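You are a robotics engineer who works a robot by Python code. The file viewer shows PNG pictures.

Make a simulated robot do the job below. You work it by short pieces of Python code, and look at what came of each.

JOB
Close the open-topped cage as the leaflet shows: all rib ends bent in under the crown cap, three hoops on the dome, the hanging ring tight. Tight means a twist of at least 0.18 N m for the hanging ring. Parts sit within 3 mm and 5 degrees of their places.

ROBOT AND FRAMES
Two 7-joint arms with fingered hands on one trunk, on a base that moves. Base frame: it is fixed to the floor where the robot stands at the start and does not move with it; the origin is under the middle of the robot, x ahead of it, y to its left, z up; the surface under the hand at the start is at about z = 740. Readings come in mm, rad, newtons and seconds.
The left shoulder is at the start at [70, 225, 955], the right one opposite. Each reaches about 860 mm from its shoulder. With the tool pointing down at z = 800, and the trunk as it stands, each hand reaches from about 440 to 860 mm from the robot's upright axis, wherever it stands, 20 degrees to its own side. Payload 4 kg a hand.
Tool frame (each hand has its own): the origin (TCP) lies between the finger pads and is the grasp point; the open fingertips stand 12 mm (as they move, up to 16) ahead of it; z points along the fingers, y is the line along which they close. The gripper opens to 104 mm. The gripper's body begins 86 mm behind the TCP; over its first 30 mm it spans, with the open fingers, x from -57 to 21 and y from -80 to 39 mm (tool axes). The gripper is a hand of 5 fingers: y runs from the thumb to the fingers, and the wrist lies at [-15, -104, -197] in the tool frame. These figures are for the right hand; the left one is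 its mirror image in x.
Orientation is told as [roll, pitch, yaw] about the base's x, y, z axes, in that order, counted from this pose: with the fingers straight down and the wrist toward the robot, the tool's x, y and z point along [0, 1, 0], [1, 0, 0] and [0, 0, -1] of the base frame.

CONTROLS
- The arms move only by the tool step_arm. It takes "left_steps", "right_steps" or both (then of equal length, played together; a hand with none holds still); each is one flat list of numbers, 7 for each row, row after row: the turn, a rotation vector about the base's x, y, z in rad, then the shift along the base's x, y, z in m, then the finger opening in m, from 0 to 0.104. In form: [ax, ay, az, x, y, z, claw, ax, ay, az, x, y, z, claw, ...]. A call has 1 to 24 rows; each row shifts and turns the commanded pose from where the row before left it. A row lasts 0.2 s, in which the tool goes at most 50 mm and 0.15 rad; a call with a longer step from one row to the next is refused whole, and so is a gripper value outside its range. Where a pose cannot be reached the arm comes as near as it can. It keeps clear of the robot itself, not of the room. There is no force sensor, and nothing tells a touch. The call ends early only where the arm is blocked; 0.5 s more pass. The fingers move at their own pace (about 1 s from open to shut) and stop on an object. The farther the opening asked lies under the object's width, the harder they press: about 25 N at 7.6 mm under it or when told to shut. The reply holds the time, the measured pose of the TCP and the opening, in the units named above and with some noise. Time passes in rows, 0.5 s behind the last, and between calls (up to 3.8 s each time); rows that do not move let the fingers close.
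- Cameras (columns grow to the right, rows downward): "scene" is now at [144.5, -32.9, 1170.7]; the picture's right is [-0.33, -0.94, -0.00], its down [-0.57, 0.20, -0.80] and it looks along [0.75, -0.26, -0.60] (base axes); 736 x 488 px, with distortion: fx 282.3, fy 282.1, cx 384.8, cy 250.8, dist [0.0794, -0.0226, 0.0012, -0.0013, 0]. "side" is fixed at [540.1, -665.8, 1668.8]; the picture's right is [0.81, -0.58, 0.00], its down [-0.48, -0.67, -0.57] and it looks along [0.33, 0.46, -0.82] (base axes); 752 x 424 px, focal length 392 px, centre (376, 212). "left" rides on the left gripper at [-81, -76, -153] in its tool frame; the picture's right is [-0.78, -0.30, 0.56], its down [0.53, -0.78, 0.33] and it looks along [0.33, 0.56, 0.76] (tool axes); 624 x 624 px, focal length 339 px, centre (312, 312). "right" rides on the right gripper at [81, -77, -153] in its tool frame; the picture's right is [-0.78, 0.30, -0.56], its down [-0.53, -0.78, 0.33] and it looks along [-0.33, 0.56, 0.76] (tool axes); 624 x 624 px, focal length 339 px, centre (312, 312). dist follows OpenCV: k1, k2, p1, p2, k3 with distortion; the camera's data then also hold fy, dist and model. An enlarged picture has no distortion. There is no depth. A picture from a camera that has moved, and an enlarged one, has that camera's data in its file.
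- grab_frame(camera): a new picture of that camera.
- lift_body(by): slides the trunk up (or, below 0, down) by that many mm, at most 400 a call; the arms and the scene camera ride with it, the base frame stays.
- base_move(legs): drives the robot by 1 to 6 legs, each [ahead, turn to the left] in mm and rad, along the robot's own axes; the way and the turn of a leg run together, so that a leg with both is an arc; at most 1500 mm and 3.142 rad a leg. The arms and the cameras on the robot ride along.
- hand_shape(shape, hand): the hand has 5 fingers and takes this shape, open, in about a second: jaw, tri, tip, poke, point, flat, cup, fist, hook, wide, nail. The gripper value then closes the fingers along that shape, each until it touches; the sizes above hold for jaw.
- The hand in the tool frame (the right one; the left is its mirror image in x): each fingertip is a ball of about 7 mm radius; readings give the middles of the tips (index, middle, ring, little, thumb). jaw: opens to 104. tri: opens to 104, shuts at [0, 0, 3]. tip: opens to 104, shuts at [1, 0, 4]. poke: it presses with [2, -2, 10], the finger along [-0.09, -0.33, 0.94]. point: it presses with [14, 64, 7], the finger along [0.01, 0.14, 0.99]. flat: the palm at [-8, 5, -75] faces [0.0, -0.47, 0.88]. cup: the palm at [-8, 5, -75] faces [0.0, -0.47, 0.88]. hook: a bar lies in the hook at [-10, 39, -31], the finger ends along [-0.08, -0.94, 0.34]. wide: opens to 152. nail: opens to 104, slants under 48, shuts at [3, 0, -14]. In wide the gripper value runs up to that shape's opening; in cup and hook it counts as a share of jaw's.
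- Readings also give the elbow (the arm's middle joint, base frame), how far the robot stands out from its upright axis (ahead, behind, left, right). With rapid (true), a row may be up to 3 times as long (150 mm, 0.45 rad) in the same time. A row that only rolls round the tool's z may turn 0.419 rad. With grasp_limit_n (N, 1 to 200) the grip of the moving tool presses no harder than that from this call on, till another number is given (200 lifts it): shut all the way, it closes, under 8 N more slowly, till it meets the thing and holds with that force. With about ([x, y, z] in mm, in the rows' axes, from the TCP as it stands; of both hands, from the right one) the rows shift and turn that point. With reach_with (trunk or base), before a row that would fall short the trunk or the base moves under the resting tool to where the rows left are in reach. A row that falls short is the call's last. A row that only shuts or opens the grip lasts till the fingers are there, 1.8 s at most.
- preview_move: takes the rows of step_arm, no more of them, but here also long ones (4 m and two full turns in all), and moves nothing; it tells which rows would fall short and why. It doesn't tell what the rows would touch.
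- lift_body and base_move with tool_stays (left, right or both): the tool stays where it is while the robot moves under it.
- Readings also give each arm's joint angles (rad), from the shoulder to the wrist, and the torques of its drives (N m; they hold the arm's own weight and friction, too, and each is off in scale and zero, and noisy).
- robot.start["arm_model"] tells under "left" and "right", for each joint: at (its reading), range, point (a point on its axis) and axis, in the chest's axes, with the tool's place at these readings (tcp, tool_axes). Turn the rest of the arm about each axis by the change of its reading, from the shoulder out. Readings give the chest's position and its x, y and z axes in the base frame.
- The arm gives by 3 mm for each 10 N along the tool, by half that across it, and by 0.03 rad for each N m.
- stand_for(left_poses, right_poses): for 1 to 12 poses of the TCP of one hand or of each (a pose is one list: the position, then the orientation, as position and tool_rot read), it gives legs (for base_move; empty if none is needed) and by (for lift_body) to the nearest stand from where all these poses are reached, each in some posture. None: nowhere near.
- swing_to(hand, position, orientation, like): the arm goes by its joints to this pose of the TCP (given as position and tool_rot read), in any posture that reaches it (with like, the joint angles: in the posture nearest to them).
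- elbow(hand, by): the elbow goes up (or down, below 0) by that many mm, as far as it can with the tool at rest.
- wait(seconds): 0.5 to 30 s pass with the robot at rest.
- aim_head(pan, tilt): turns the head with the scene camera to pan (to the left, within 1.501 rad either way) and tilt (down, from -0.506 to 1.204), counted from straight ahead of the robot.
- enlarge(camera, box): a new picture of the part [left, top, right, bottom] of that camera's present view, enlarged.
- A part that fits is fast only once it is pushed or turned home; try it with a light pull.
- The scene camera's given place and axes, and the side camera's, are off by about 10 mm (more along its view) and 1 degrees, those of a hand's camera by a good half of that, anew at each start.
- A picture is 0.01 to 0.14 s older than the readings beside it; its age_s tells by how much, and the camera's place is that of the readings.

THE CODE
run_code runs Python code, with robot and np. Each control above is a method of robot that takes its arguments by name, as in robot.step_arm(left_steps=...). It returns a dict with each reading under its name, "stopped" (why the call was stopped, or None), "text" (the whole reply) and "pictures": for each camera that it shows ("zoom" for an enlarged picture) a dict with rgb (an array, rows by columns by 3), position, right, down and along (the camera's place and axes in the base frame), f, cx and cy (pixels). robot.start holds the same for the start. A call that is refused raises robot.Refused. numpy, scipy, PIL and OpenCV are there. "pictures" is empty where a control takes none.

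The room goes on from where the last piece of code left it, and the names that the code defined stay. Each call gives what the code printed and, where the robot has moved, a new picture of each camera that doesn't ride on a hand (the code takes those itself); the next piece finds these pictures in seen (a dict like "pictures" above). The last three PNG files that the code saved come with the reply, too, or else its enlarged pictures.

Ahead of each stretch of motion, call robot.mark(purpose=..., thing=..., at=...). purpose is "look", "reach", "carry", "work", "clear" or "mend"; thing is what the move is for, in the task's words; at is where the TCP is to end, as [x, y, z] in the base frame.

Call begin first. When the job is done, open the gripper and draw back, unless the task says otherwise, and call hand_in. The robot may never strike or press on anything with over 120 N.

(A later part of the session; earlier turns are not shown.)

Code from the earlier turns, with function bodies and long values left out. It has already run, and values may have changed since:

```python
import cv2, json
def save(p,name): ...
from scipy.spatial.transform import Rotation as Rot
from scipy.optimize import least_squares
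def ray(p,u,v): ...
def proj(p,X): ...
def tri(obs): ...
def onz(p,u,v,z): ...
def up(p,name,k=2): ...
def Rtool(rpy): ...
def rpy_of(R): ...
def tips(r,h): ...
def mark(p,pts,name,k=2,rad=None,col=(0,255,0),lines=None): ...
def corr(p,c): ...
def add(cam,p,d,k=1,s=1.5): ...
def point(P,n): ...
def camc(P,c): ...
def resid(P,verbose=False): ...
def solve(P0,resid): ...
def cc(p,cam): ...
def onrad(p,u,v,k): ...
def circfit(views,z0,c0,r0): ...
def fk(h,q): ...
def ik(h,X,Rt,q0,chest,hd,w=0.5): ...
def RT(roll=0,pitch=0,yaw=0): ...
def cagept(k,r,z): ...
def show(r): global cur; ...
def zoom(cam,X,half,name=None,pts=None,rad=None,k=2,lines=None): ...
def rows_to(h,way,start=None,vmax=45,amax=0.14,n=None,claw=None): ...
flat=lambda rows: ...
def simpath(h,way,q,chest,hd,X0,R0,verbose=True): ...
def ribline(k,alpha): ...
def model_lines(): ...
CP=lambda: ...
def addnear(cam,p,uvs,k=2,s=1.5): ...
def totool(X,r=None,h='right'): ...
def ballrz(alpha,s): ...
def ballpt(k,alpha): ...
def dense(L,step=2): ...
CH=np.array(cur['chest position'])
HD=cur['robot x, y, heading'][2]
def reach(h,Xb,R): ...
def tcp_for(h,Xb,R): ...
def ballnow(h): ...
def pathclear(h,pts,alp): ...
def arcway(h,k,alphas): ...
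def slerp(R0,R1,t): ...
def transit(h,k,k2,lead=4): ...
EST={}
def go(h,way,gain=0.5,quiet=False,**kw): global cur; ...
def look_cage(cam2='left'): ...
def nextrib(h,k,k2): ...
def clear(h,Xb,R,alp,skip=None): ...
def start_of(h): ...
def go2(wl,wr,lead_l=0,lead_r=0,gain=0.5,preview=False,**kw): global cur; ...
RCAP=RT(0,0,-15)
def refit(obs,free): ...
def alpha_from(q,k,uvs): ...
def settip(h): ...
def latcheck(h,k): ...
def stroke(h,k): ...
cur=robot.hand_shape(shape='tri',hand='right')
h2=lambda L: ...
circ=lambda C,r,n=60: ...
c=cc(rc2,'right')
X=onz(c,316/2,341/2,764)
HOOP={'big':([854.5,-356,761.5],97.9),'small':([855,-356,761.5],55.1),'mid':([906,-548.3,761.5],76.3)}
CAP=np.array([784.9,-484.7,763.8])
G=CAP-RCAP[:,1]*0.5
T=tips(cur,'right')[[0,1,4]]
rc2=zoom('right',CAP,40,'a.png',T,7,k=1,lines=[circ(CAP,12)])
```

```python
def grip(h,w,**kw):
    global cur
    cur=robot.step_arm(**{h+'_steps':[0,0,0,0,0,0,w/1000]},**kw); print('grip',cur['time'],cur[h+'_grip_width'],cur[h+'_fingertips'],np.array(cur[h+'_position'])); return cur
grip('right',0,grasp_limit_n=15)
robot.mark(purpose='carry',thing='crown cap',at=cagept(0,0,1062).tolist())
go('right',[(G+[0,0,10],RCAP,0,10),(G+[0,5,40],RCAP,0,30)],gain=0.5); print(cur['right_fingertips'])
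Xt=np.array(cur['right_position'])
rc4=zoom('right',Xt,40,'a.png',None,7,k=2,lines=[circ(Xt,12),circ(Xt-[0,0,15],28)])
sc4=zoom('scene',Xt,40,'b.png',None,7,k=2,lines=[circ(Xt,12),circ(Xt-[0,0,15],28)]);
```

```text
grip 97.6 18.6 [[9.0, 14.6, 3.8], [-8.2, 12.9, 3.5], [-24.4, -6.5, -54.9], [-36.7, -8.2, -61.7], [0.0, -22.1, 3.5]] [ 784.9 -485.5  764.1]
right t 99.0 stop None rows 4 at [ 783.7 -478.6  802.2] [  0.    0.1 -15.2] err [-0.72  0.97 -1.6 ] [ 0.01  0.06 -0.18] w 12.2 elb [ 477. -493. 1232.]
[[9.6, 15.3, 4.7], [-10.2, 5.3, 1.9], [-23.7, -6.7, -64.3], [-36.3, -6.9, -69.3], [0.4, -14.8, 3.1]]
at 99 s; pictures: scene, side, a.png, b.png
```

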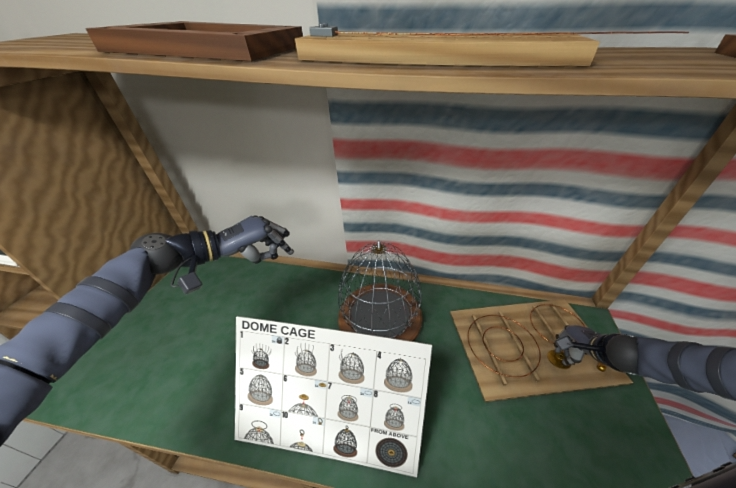

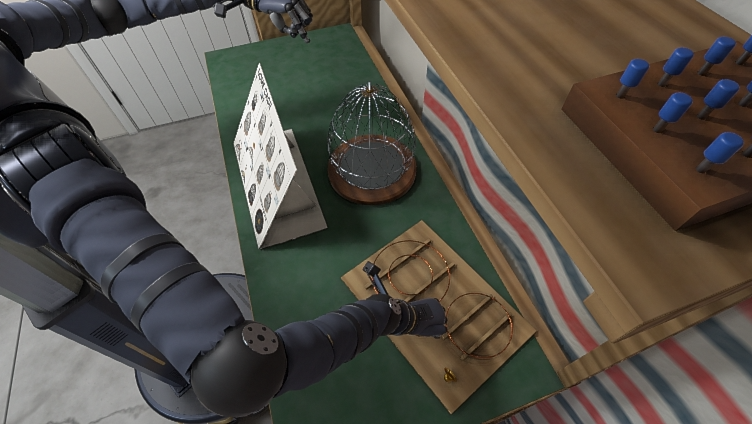

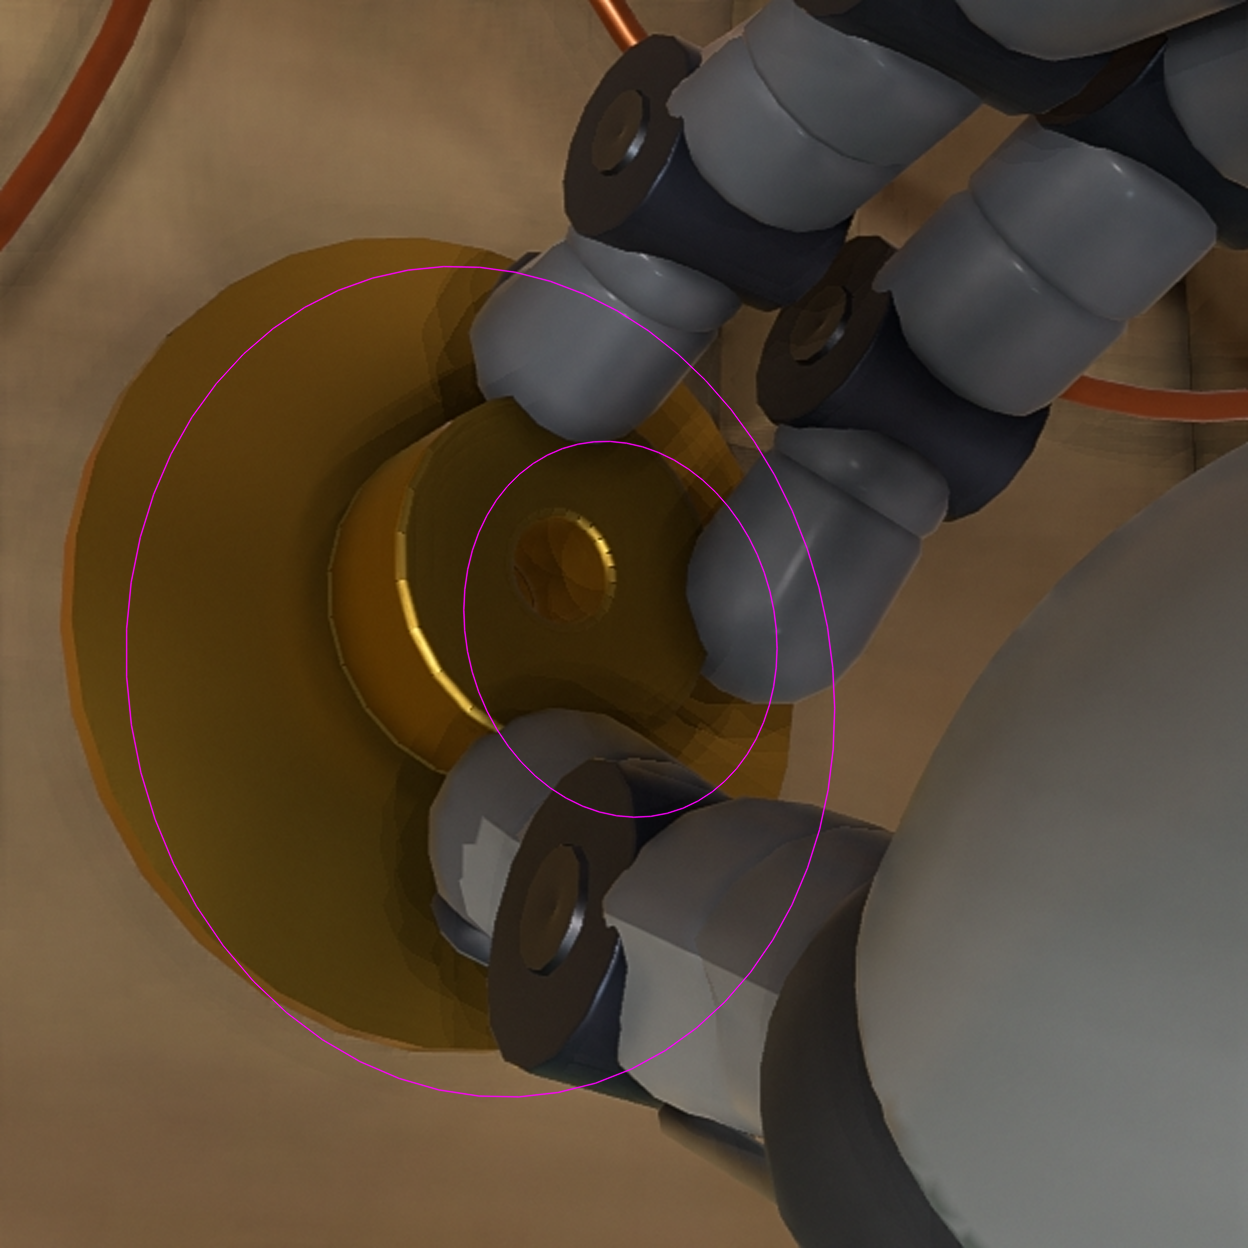

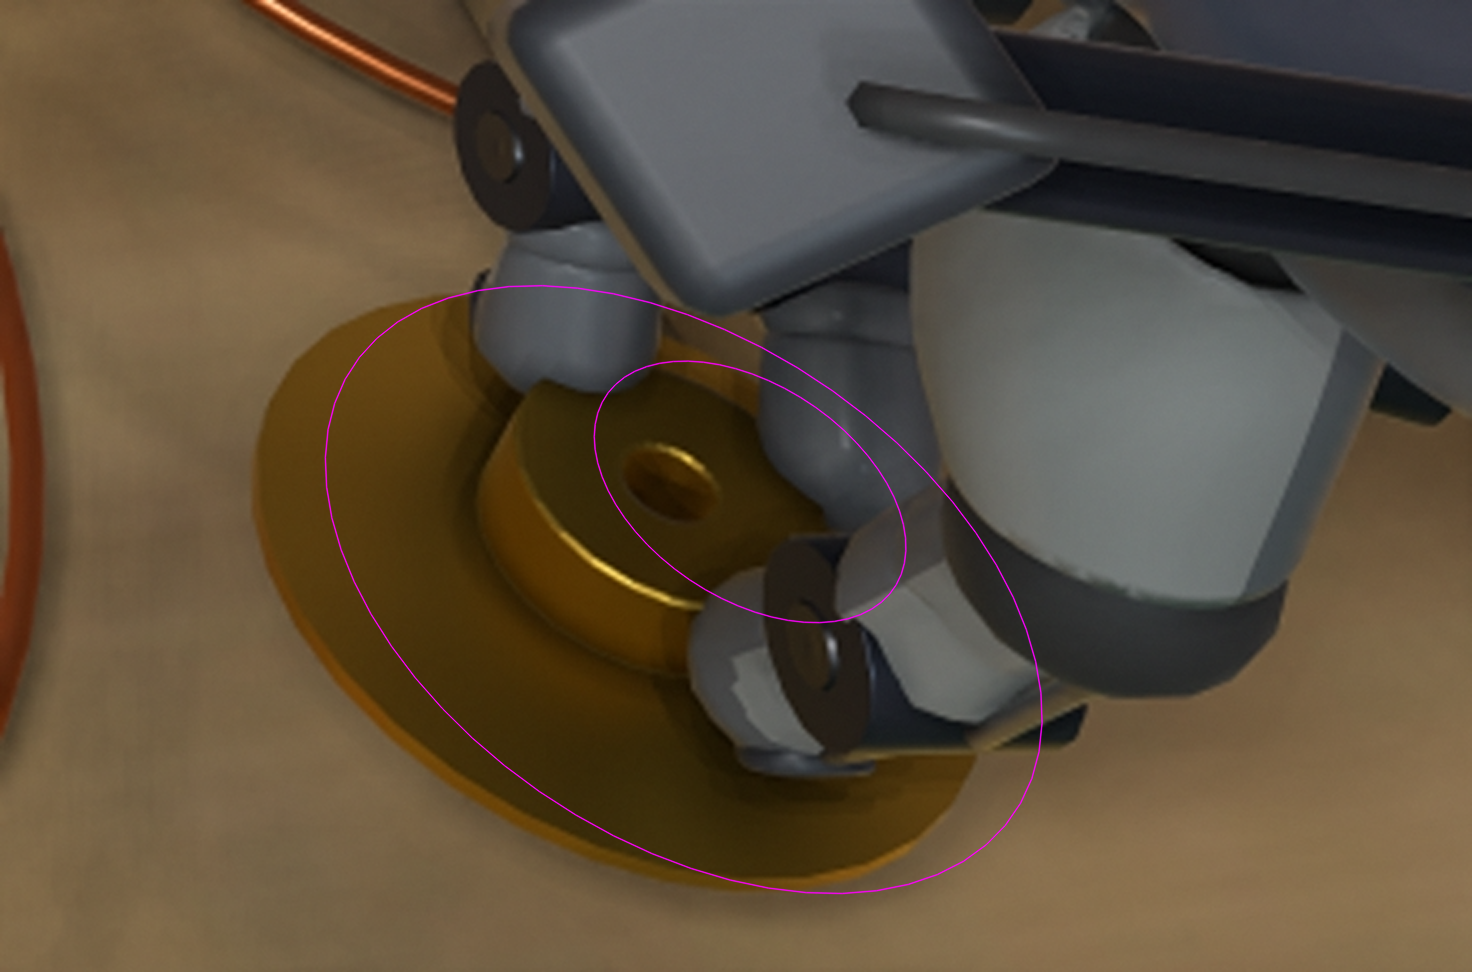

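```python
from scipy.ndimage import map_coordinates
def capfit(views,C0):
    """views: (pic, {'boss':uvs,'rim':uvs,'hole':uv}); returns top centre, axis"""
    def f(x):
        n=np.array([x[3],x[4],1.]); n/=np.linalg.norm(n); C=x[:3]; out=[]
        for q,d in views:
            for key,(rad,dz) in {'boss':(11.85,0),'rim':(28,-15),'hole':(0,0),'base':(12,-9.6)}.items():
                for u,v in d.get(key,[]):
                    o,dd=ray(q,u,v); Cc=C+n*dz; X=o+dd*((Cc-o)@n)/(dd@n)
                    if rad: out.append(np.linalg.norm(X-Cc)-rad)
                    else: out+=list((X-Cc)[:2])
        return out
    s=least_squares(f,[*C0,0,0]); return s.x[:3],np.degrees(s.x[3:]),np.std(s.fun)
c=cc(rc4,'right'); b=cc(sc4,'scene')
C,tilt,e=capfit([(c,{'hole':h2([(564,568)]),'boss':h2([(401,560),(425,655),(470,712),(440,440),(490,403)]),'rim':h2([(73,600),(170,335),(400,238),(105,790),(240,965),(450,1046),(788,730)]),'base':h2([(330,580),(360,690),(410,755)])})],Xt)
print(C,tilt,e,totool(C))
C,tilt,e=capfit([(b,{'hole':h2([(672,482)]),'boss':h2([(520,440),(580,550),(680,605)]),'rim':h2([(258,480),(320,330),(440,296),(340,680),(520,815),(760,877),(900,850),(972,765)]),'base':h2([(480,505),(540,615),(660,672)])})],Xt)
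print(C,tilt,e,totool(C))
rc5=zoom('right',Xt,40,'a.png',None,7,k=1)
print(np.abs(rc5['rgb'].astype(float)-rc4['rgb']).mean())
```

```text
[ 787.02 -475.2   799.34] [2.52 2.17] 0.1237034079802429 [4.15 2.32 2.85]
[ 787.2  -475.52  797.51] [2.29 2.6 ] 0.3012251109345295 [3.89 2.58 4.69]
7.120063041036599
at 99 s; pictures: a.png
```

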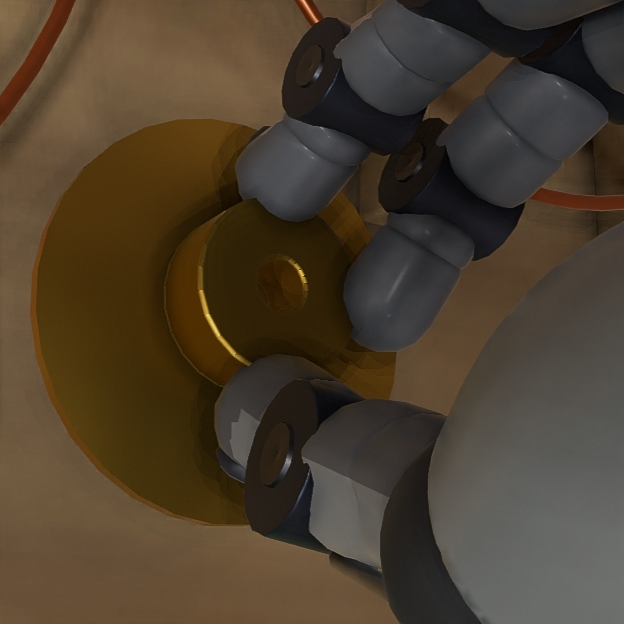

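```python
l6=robot.grab_frame(camera='left')['pictures']['left']; print(proj(cc(l6,'left'),Xt)); mark(cc(l6,'left'),[Xt],'a.png',rad=20,k=1)
T=tips(cur,'right')[[0,1,4]]
mark(cc(rc4,'right'),T,'b.png',rad=7,k=2,lines=[circ([787,-475.2,799.3],11.85)])
zoom('side',Xt,50,'c.png',T,7,k=1);
```

```text
[[690.54 203.42]]
at 99 s; pictures: a.png, b.png, c.png
```

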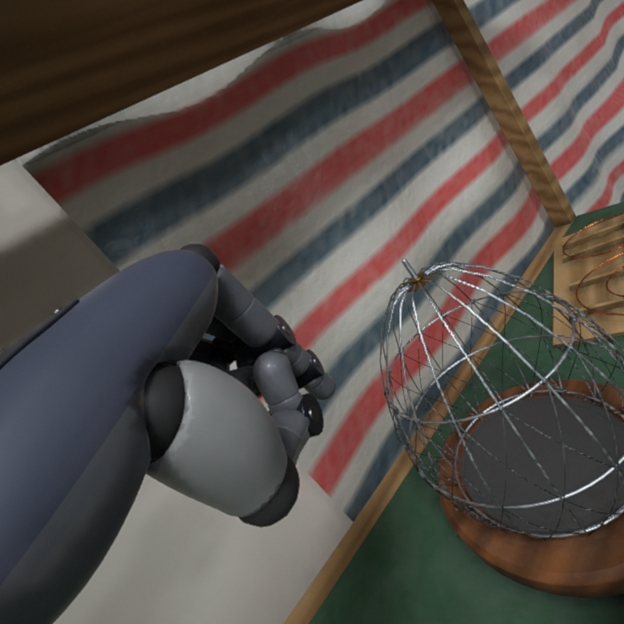

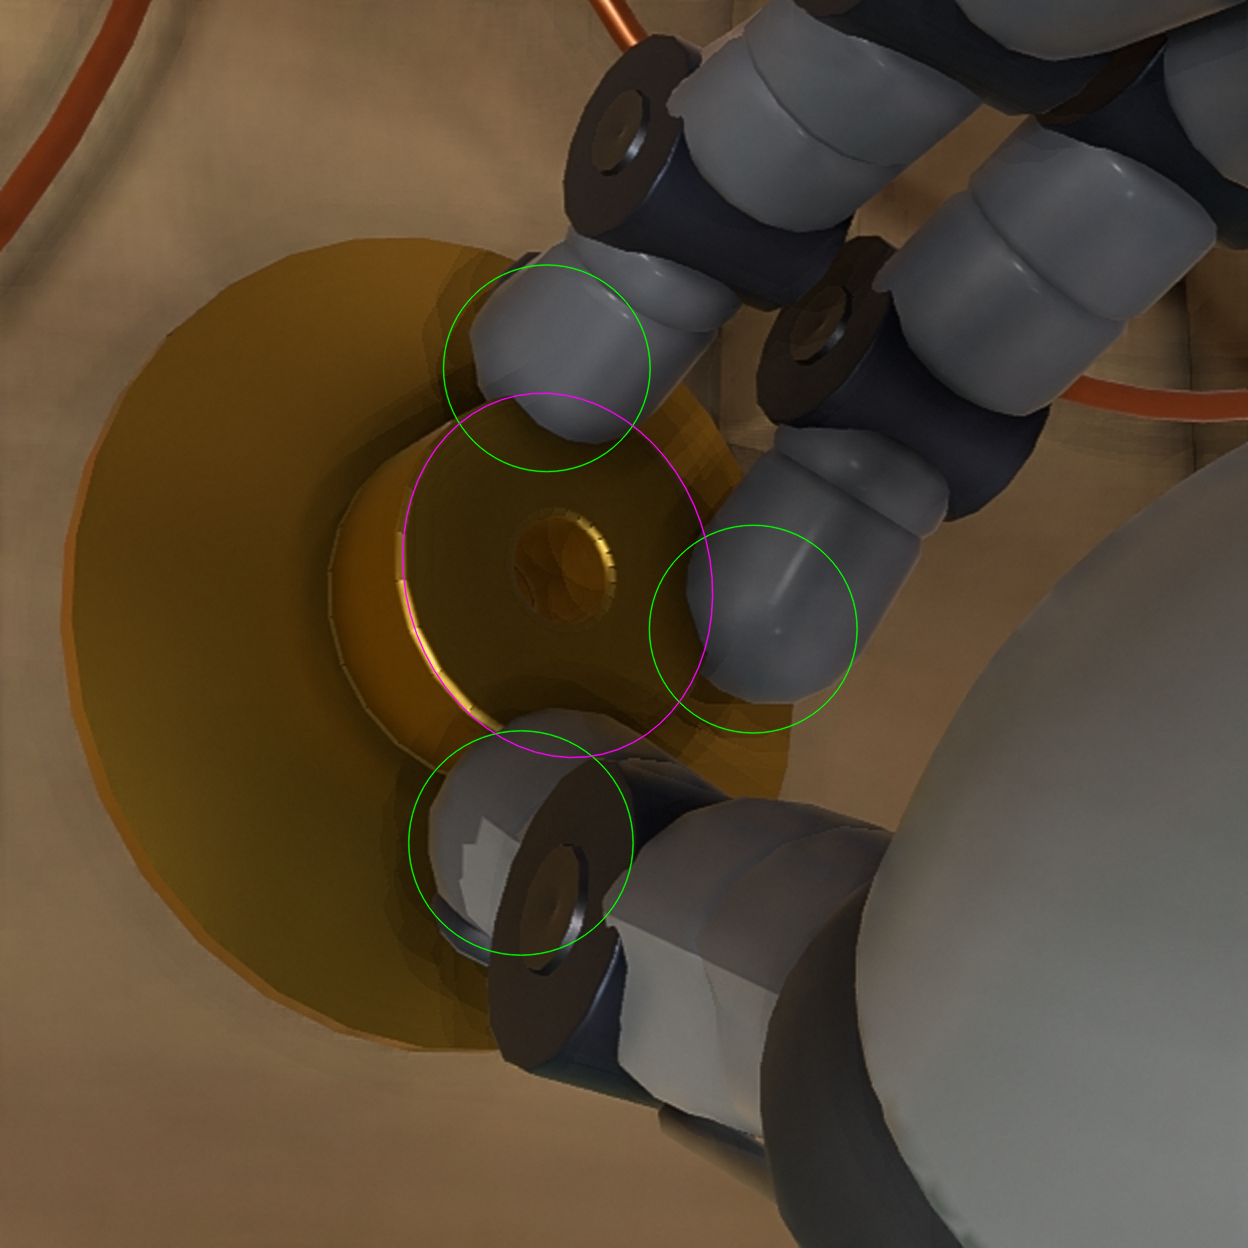

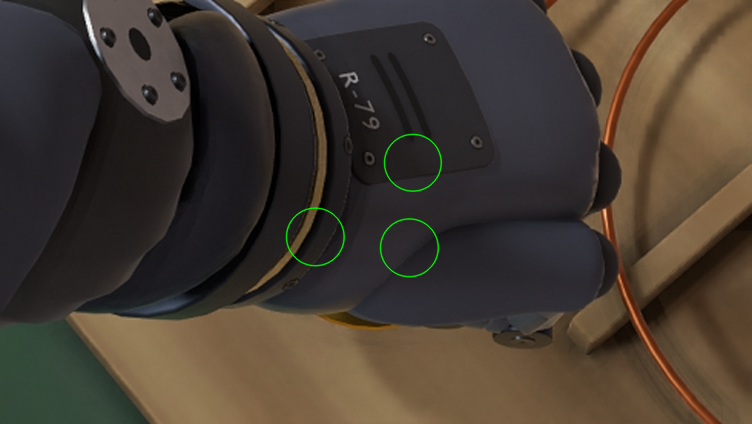

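```python
def brass(p):
    im=p['rgb'].astype(float); im=cv2.GaussianBlur(im,(0,0),1.0)
    return (im[...,0]-im[...,2])/(im[...,0]+im[...,2]+1)
def rimpts(q,C,rad,n=np.array([0,0,1.]),win=14,thr=0.55):
    F=brass(q); out=[]; c=proj(q,C)[0]
    for uv in proj(q,circ(C,rad,73)[:-1]):
        d=uv-c; d/=np.linalg.norm(d); t=np.arange(-win,win,.25); pts=uv+t[:,None]*d
        if pts.min()<2 or pts[:,0].max()>F.shape[1]-3 or pts[:,1].max()>F.shape[0]-3: continue
        v=map_coordinates(F,[pts[:,1],pts[:,0]],order=1)
        if v[:12].min()>thr and 0.15<v[-12:].mean()<thr-.08:
            m=(v[:12].mean()+v[-12:].mean())/2; i=np.where(v>m)[0][-1]; out.append(tuple(pts[i]))
    return out
for nm,p,C0,hole in [('before',rc2,CAP,(311,303)),('after',rc4,np.array([787,-475.2,799.3]),(282,284))]:
    q=cc(p,'right'); rp=rimpts(q,C0-[0,0,15.5],28); print(len(rp))
    C,tilt,e=capfit([(q,{'hole':[hole],'rim':rp})],C0); d=C-q['position']
    print(nm,C,tilt,e,'cam frame',np.array([d@q['right'],d@q['down'],d@q['along']]),'tool',RCAP.T@d)
```

```text
53
before [ 785.4  -483.62  764.57] [-0.81  0.8 ] 0.09953872125706571 cam frame [ -1.41  36.47 176.05] tool [-77.11  68.69 147.18]
45
after [ 786.69 -474.63  799.62] [2.31 2.68] 0.1317800566719683 cam frame [ -6.99  34.62 178.52] tool [-72.65  68.66 152.07]
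at 99 s; pictures: none, as the robot has not moved
```

```python
robot.mark(purpose='mend',thing='crown cap',at=[787,-476,762.3])
X0=EST['right'][0]
go('right',[([X0[0],X0[1],775],RCAP,0,28),([X0[0],X0[1],767.5],RCAP,0,8)],gain=0.5)
grip('right',34)
Xt=np.array(cur['right_position'])
p=zoom('right',Xt,40,'a.png',tips(cur,'right')[[0,1,4]],7,k=1); q=cc(p,'right')
C0=Xt+RCAP@[4.5,2,3.5]; rp=rimpts(q,C0-[0,0,15.5],28,win=25); print(len(rp))
def rimfit(q,rp,C0,z=None):
    def f(x):
        zz=x[2] if z is None else z
        return [np.hypot(*(onz(q,u,v,zz-15.5)[:2]-x[:2]))-28 for u,v in rp]
    s=least_squares(f,C0,loss='soft_l1',f_scale=.2); return s.x,np.std(s.fun)
C,e=rimfit(q,rp,C0); print(C,e,totool(C))
```

```text
right t 99.9 stop None rows 2 at [ 784.8 -478.2  768.2] [  0.   -0.1 -15.2] err [0.74 0.89 0.7 ] [-0.01 -0.06 -0.18] w 11.8 elb [ 479. -487. 1198.]
grip 101.4 34.2 [[9.5, 24.7, 4.5], [-8.3, 23.5, 4.0], [-24.0, -6.9, -56.4], [-36.1, -7.9, -64.2], [0.1, -23.9, 3.1]] [ 784.8 -478.5  768. ]
52
[ 787.06 -472.04  764.93] 0.13168330104195716 [6.83 0.49 3.07]
at 101 s; pictures: scene, side, a.png
```

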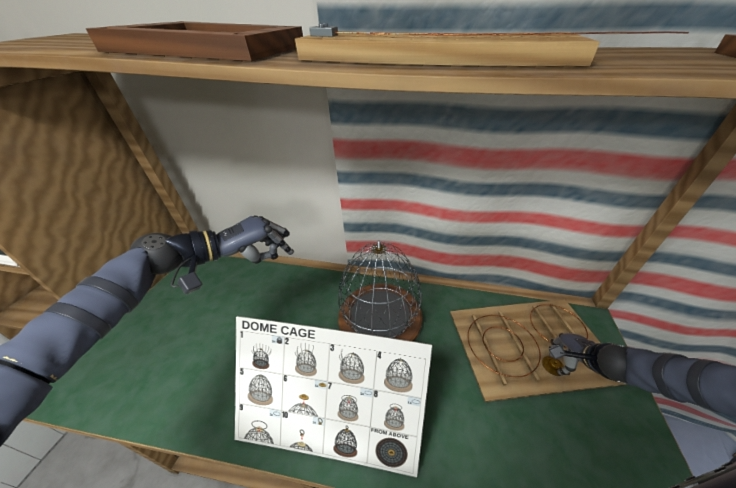

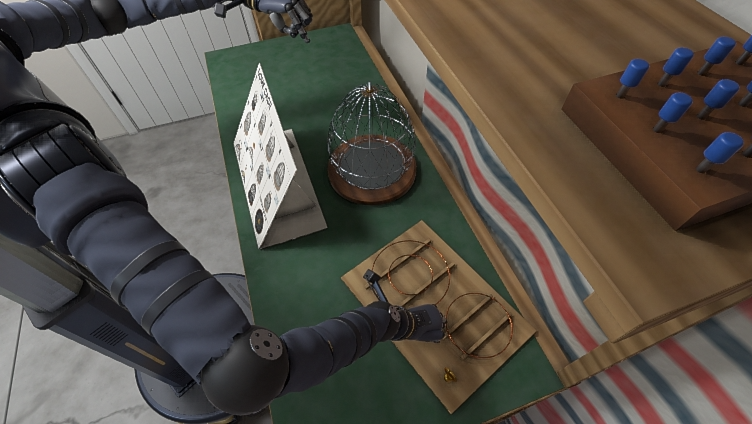

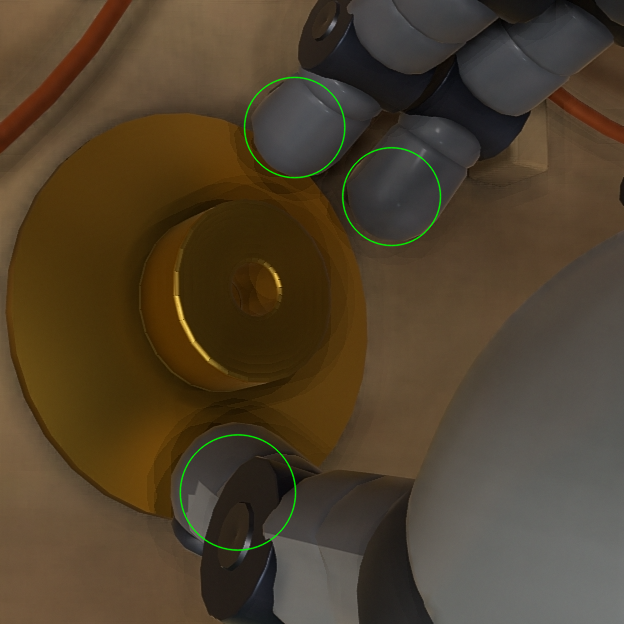

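```python
G=EST['right'][0]+RCAP@[6.5,-0.4,5.3]
go('right',[(G,RCAP,34,5)],gain=0.3)
cur=robot.step_arm(right_steps=[0,0,0,0,0,0,.022]+[0,0,0,0,0,0,.013]*3,grasp_limit_n=20); print(cur['time'],cur['right_grip_width'],cur['right_fingertips'])
def capintool(name=None,guess=(0,1,-2)):
    Xt=np.array(cur['right_position']); Rt=Rtool(cur['right_tool_rot'])
    p=zoom('right',Xt,40,name,tips(cur,'right')[[0,1,4]],7,k=1); q=cc(p,'right')
    C0=Xt+Rt@guess; rp=rimpts(q,C0-[0,0,15.5],28,win=25)
    C,e=rimfit(q,rp,C0); print(len(rp),'cap',C,round(e,2),'tool',totool(C)); return q,rp,C
q,rp,C=capintool('a.png')
```

```text
right t 102.6 stop None rows 2 at [ 787.  -471.6  762.9] [ -0.1  -0.1 -15.3] err [1.27 0.66 0.35] [-0.07 -0.04 -0.3 ] w 34.3 elb [ 476. -488. 1191.]
104.4 18.5 [[9.0, 15.0, 3.9], [-9.0, 14.0, 2.2], [-25.4, -5.2, -64.9], [-36.8, -5.2, -69.7], [-0.2, -16.4, 1.6]]
43 cap [ 786.22 -471.65  765.95] 0.35 tool [ 0.31 -0.57 -1.95]
at 104 s; pictures: scene, side, a.png
```

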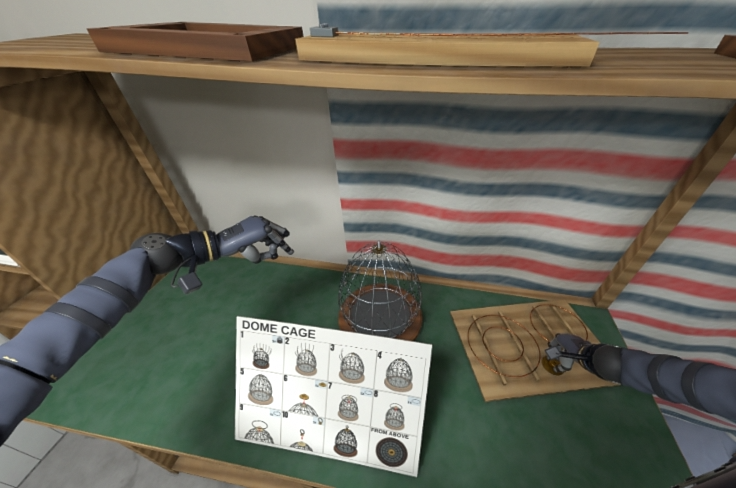

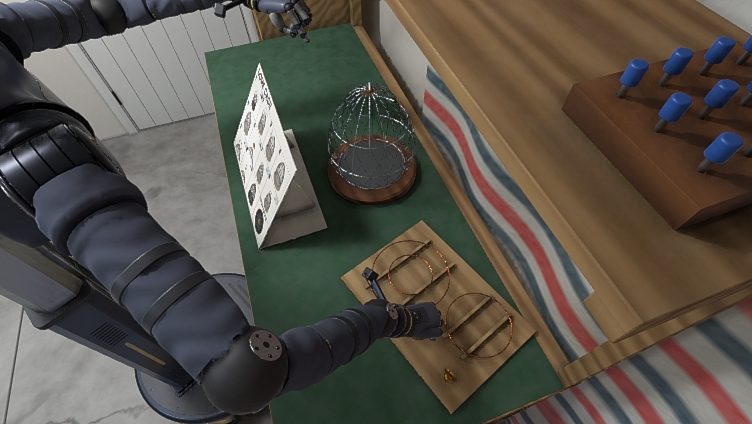

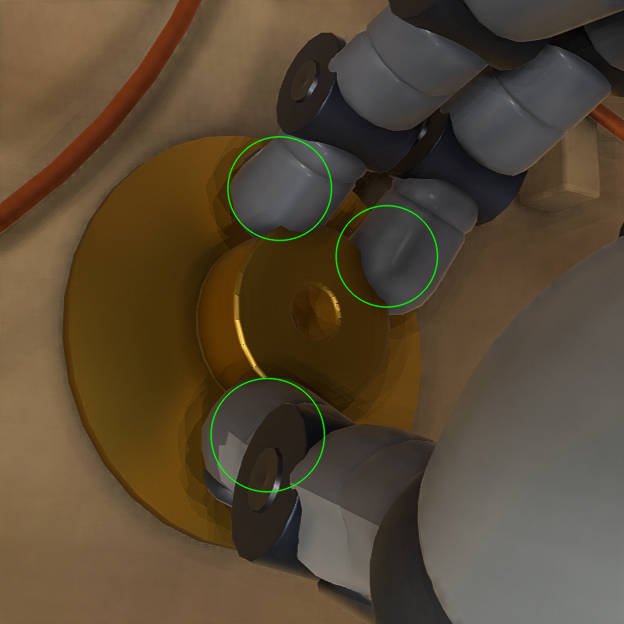

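```python
RPL=RT(0,0,25); ST=cagept(0,0,1069)
robot.mark(purpose='carry',thing='crown cap',at=(ST+[0,0,-10]).tolist())
X0=EST['right'][0]
go('right',[(X0+[0,0,8],RCAP,13,8),(X0+[3,6,45],RCAP,13,25)],gain=0.4); print(cur['right_fingertips'])
q,rp,C=capintool('a.png'); ct=totool(C)
way=[([835,-360,950],slerp(RCAP,RPL,.3),13,45),([910,-180,1085],slerp(RCAP,RPL,.7),13,45),([965,-40,1108],slerp(RCAP,RPL,.95),13,40),(ST+[0,0,25]-RPL@[ct[0],ct[1],0],RPL,13,22)]
simpath('right',way,np.array(cur['right_joint angles']),CH,HD,*start_of('right'))
pv=robot.preview_move(right_steps=flat(rows_to('right',way)))['text']; print(pv[:120])
if ct[2]<0 and abs(ct[0])<2.5 and pv.startswith('every'):
    go('right',way,gain=0.5); print(cur['right_fingertips'])
    q,rp,C=capintool('a.png')
    l7=zoom('left',ST+[0,0,5],45,'b.png',None,k=2); s7=zoom('scene',ST+[0,0,5],45,'c.png',None,k=2)
```

```text
right t 106.0 stop None rows 3 at [ 788.  -467.8  805.9] [  0.1   0.2 -14.7] err [-1.11 -1.74 -1.76] [0.15 0.14 0.33] w 18.7 elb [ 477. -494. 1232.]
[[7.8, 15.1, 4.3], [-9.0, 14.0, 2.2], [-24.7, -4.5, -65.5], [-36.8, -5.2, -69.7], [1.2, -16.1, 2.0]]
39 cap [ 789.15 -465.8   808.4 ] 0.29 tool [ 2.23  0.6  -2.5 ]
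[ 835. -360.  950.] 0.0 [ 0.22  1.58 -0.69  1.89  0.83 -0.66  0.99] elb [ 482. -498. 1282.] wr [ 730. -369. 1147.]
[ 910. -180. 1085.] 0.0 [ 0.85  1.03 -0.66  1.87  0.95 -1.37  0.57] elb [ 598. -420. 1182.] wr [ 812. -218. 1282.]
[ 965.  -40. 1108.] 0.0 [ 1.11  0.62 -0.81  1.56  0.86 -1.44  0.45] elb [ 684. -305. 1179.] wr [ 875.  -95. 1305.]
[ 981.   -5. 1094.] 0.0 [ 1.13  0.52 -0.84  1.45  0.83 -1.39  0.41] elb [ 696. -274. 1177.] wr [ 893.  -63. 1291.]
every row is in reach
right fingertips at the last pose, as now bent (base frame): [[991.0, 10.0, 1092.0], [998.0, -6.0,
right t 110.0 stop None rows 17 at [ 981.    -6.5 1094.9] [-0.1  0.1 24.9] err [-0.12 -1.59  0.9 ] [-0.08  0.03 -0.13] w 18.0 elb [ 694. -270. 1171.]
[[9.0, 13.3, 2.7], [-9.0, 13.9, 2.8], [-24.7, -4.5, -65.5], [-36.8, -5.2, -69.7], [-0.5, -16.7, 2.3]]
9 cap [ 978.94   -3.53 1097.64] 0.17 tool [ 3.56 -0.63 -2.74]
at 110 s; pictures: scene, side, a.png, b.png, c.png
```

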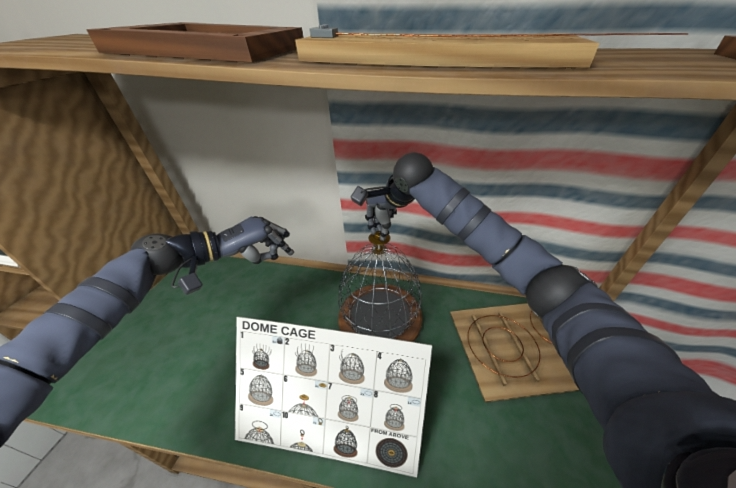

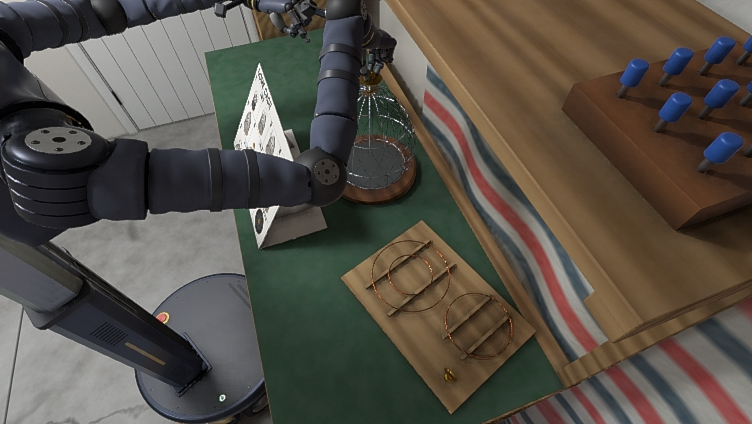

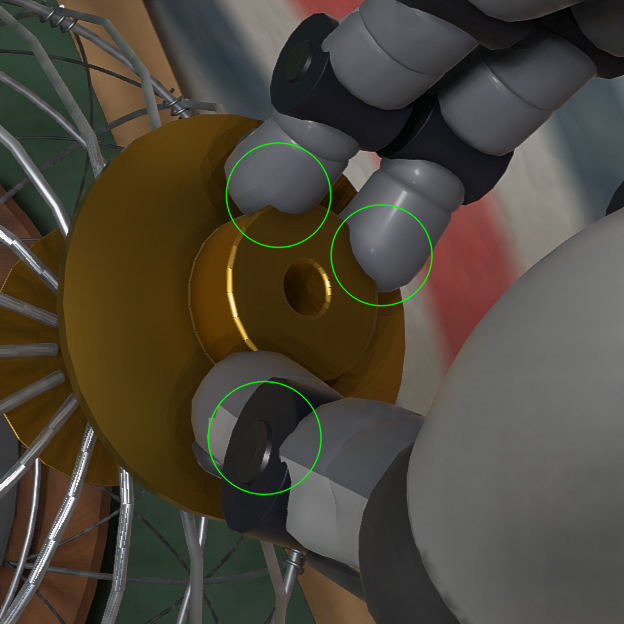

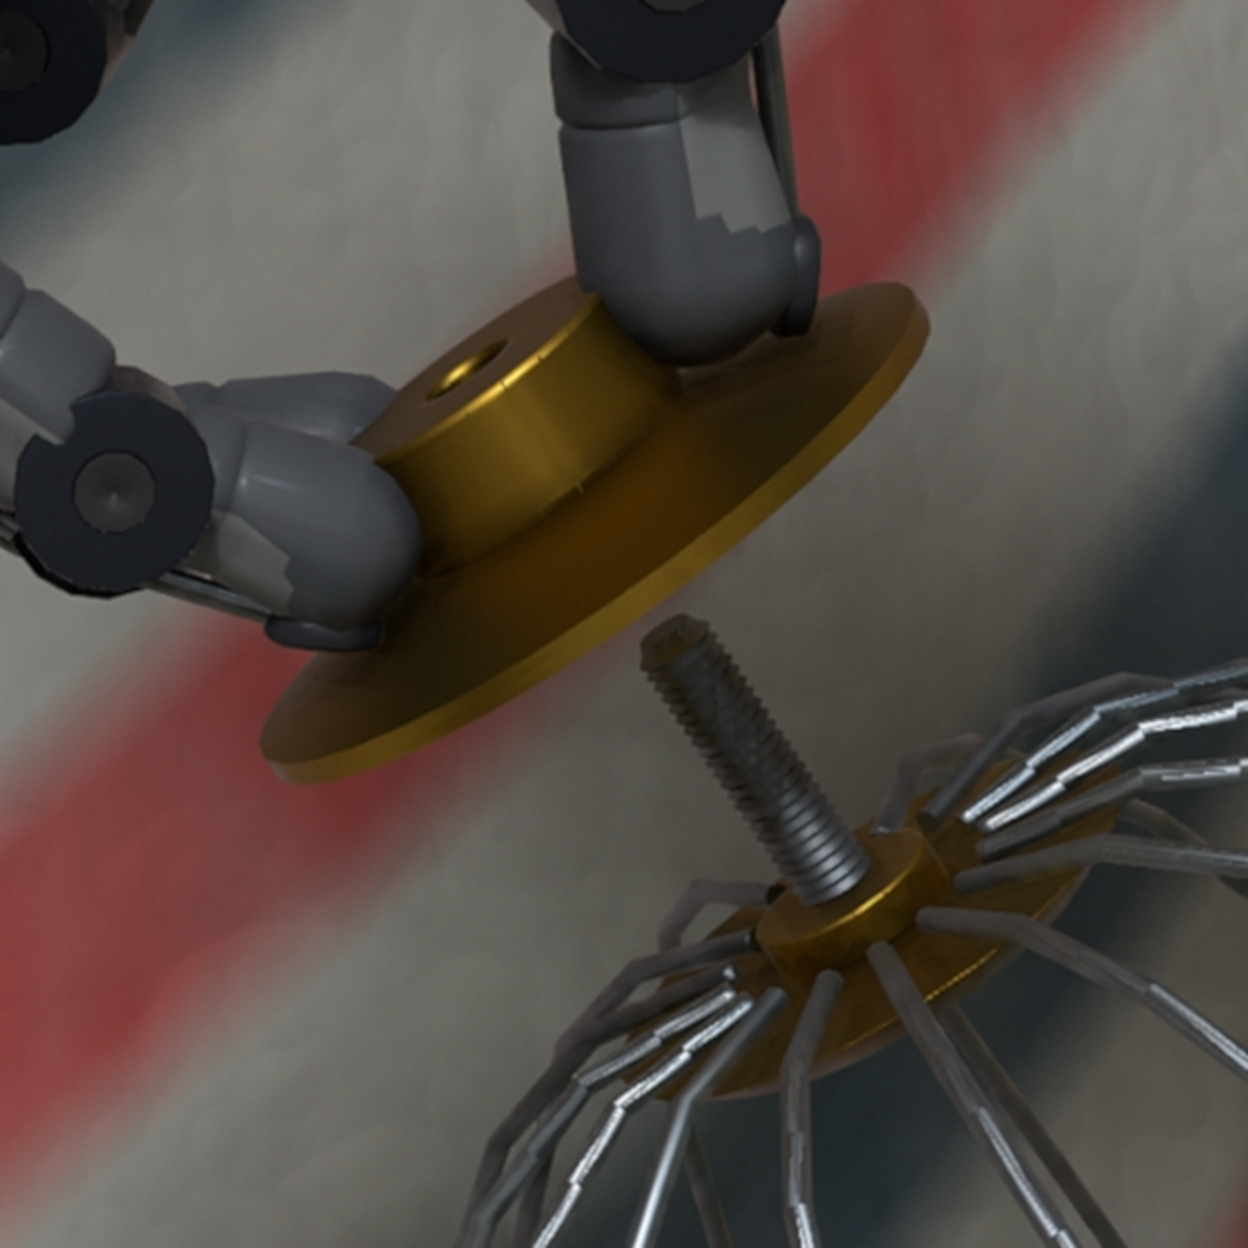

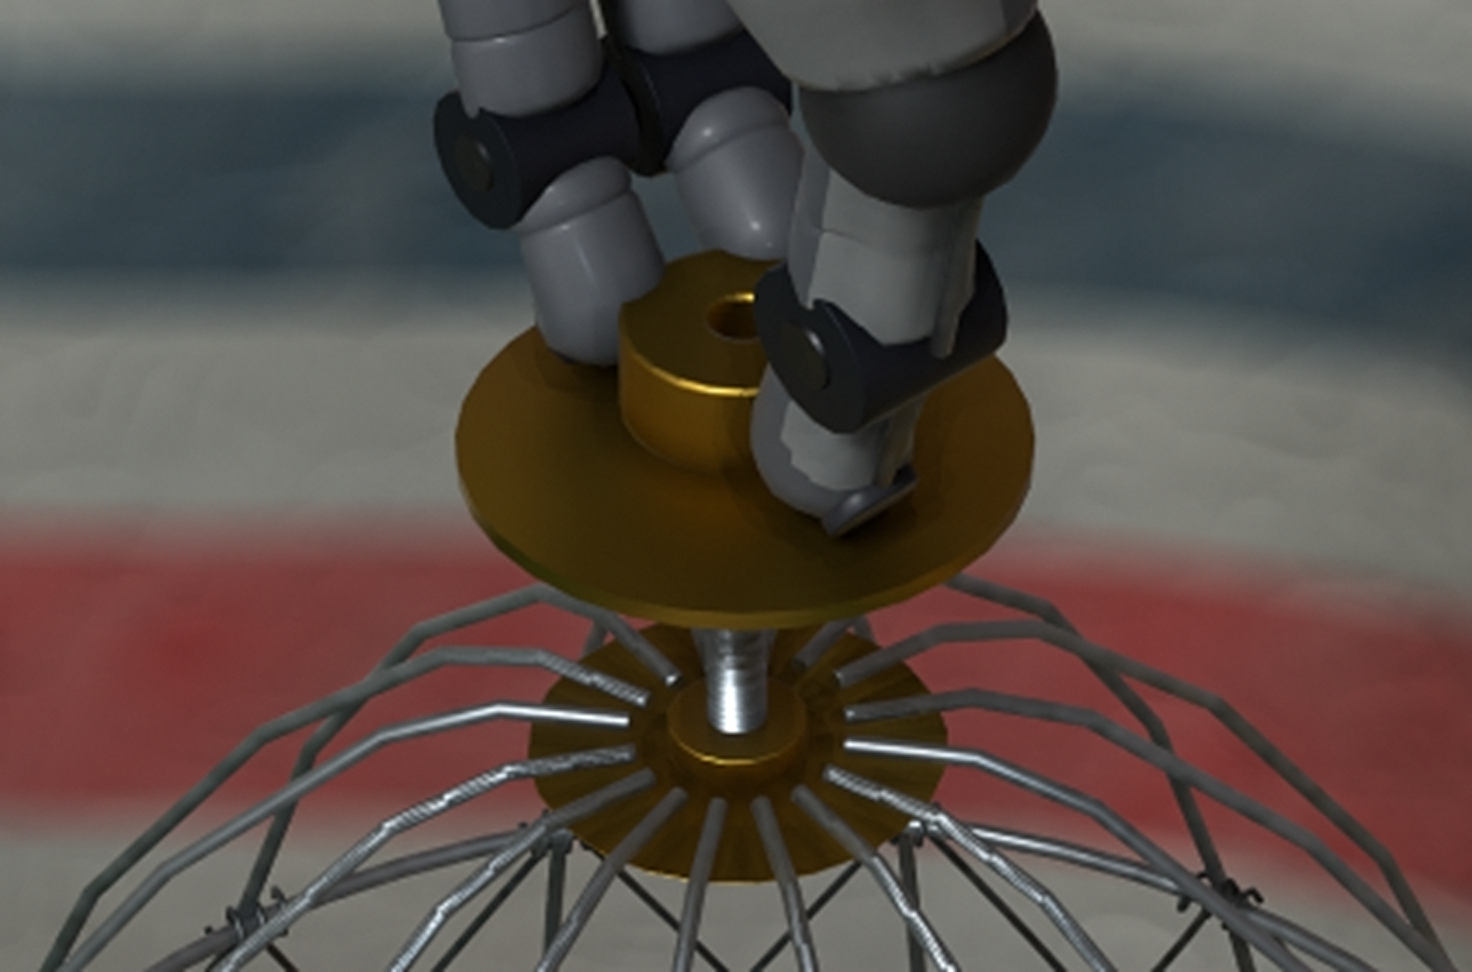

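```python
def anchor(q,pts):
    """turn the camera slightly so that known points fall on their pixels"""
    def f(x):
        q2=corr(q,np.r_[0,0,0,x]); return np.r_[np.concatenate([proj(q2,X)[0]-uv for X,uv in pts]),x*[.01,.01,.08]]
    s=least_squares(f,[0,0,0.]); return corr(q,np.r_[0,0,0,s.x]),s.x,s.fun[:-3]
COL=cagept(0,0,1045.4)
ql,x,e=anchor(cc(l7,'left'),[(ST,np.array([671,627])/2),(COL,np.array([836,881])/2)]); print(x,e)
qs,x,e=anchor(cc(s7,'scene'),[(COL,np.array([737,720])/2)]); print(x,e)
def edgefit(views,C0,model):
    """model: key->(radius,dz); pixel distance to projected circles"""
    def f(x):
        n=np.array([x[3],x[4],1.]); n/=np.linalg.norm(n); e1=np.cross([0,1,0],n); e1/=np.linalg.norm(e1); e2=np.cross(n,e1); out=[]
        t=np.linspace(0,2*np.pi,721)[:,None]
        for q,d in views:
            sc=((x[:3]-q['position'])@q['along'])/q['f']
            for key,uvs in d.items():
                rad,dz=model[key]; Cc=x[:3]+n*dz
                if rad==0: out+=list((proj(q,Cc)[0]-uvs[0])*sc); continue
                pr=proj(q,Cc+rad*(np.cos(t)*e1+np.sin(t)*e2))
                for uv in uvs:
                    i=np.linalg.norm(pr[:-1]-uv,axis=1).argmin(); tg=pr[i+1]-pr[i-1 if i else -2]; tg/=np.linalg.norm(tg)
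                    out.append((tg[0]*(uv[1]-pr[i,1])-tg[1]*(uv[0]-pr[i,0]))*sc)
        return out
    s=least_squares(f,[*C0,0,0],x_scale=[1,1,1,.03,.03],diff_step=None); return s.x[:3],np.degrees(s.x[3:]),np.std(s.fun)
CM={'hole':(0,0),'boss':(11.6,0),'rim':(28,-14.3),'rimb':(28,-16.2)}
C,tilt,e=edgefit([(ql,{'hole':h2([(467,370)]),'boss':h2([(375,459),(460,415),(540,357),(597,300)]),'rim':h2([(261,743),(300,762),(450,710),(600,615),(750,495),(860,385),(914,310),(880,283),(300,668)]),'rimb':h2([(300,783),(460,728),(610,636),(765,512),(880,396),(928,330)])}),
 (qs,{'hole':h2([(741,317)]),'boss':h2([(622,320),(670,378),(735,392)]),'rim':h2([(456,440),(1034,440),(740,612),(520,340),(1000,368),(560,572)]),'rimb':h2([(740,628),(540,577),(940,580)])})],ST+[0,0,27],CM)
print(C-ST,tilt,e)
mark(ql,[ST,COL,C],'a.png',k=1,lines=[circ(C-[0,0,14.3],28),circ(C,11.6)])
```

```text
[-13.99   0.79 -12.13] [-0.52  0.06  0.51 -0.06]
[ 1.01 -0.33  0.  ] [-0. -0.]
[ 3.29 -1.4  23.99] [ 2.96 -0.39] 0.29387289378048825
at 110 s; pictures: a.png
```

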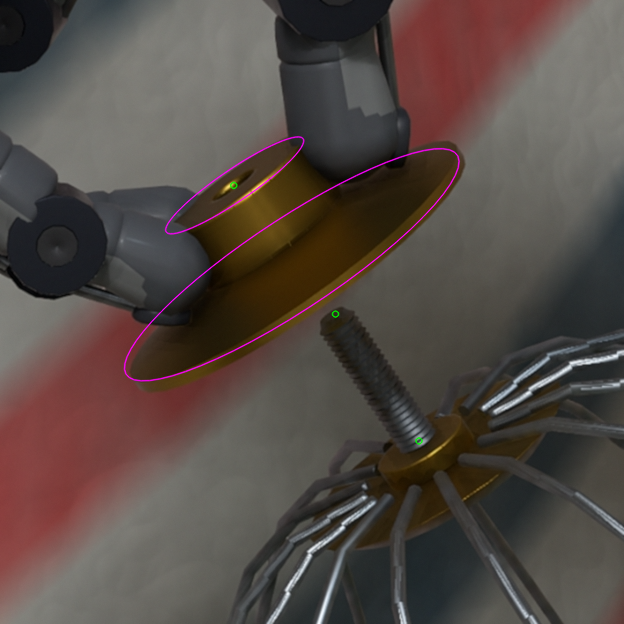

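```python
def nudge(h,pivot,dX,rot_deg=(0,0,0),claw=13,n=2,gain=0,**kw):
    X0,R0=start_of(h); dR=Rot.from_rotvec(np.radians(rot_deg)).as_matrix()
    Xm=np.array(cur[h+'_position']); X1=X0+(dR@(Xm-pivot)-(Xm-pivot))+np.array(dX)
    return go(h,[(X1,dR@R0,claw,max(np.linalg.norm(X1-X0)/n,1e-3))],gain=gain,**kw)
nrm=np.r_[np.radians(tilt),1]; Bc=C-16.2*nrm; print(Bc-ST)
nudge('right',Bc,ST+[0,0,3]-Bc,(tilt[1],-tilt[0]*0.9,0))
l7=zoom('left',ST+[0,0,0],40,'b.png',None,k=2); s7=zoom('scene',ST+[0,0,0],40,'c.png',None,k=2)
```

```text
[ 2.45 -1.29  7.79]
right t 110.9 stop None rows 2 at [ 977.9   -3.1 1089.6] [-1.1 -2.1 24.8] err [0.13 1.19 0.05] [ 0.26  0.29 -0.14] w 18.0 elb [ 689. -277. 1165.]
at 111 s; pictures: scene, side, b.png, c.png
```

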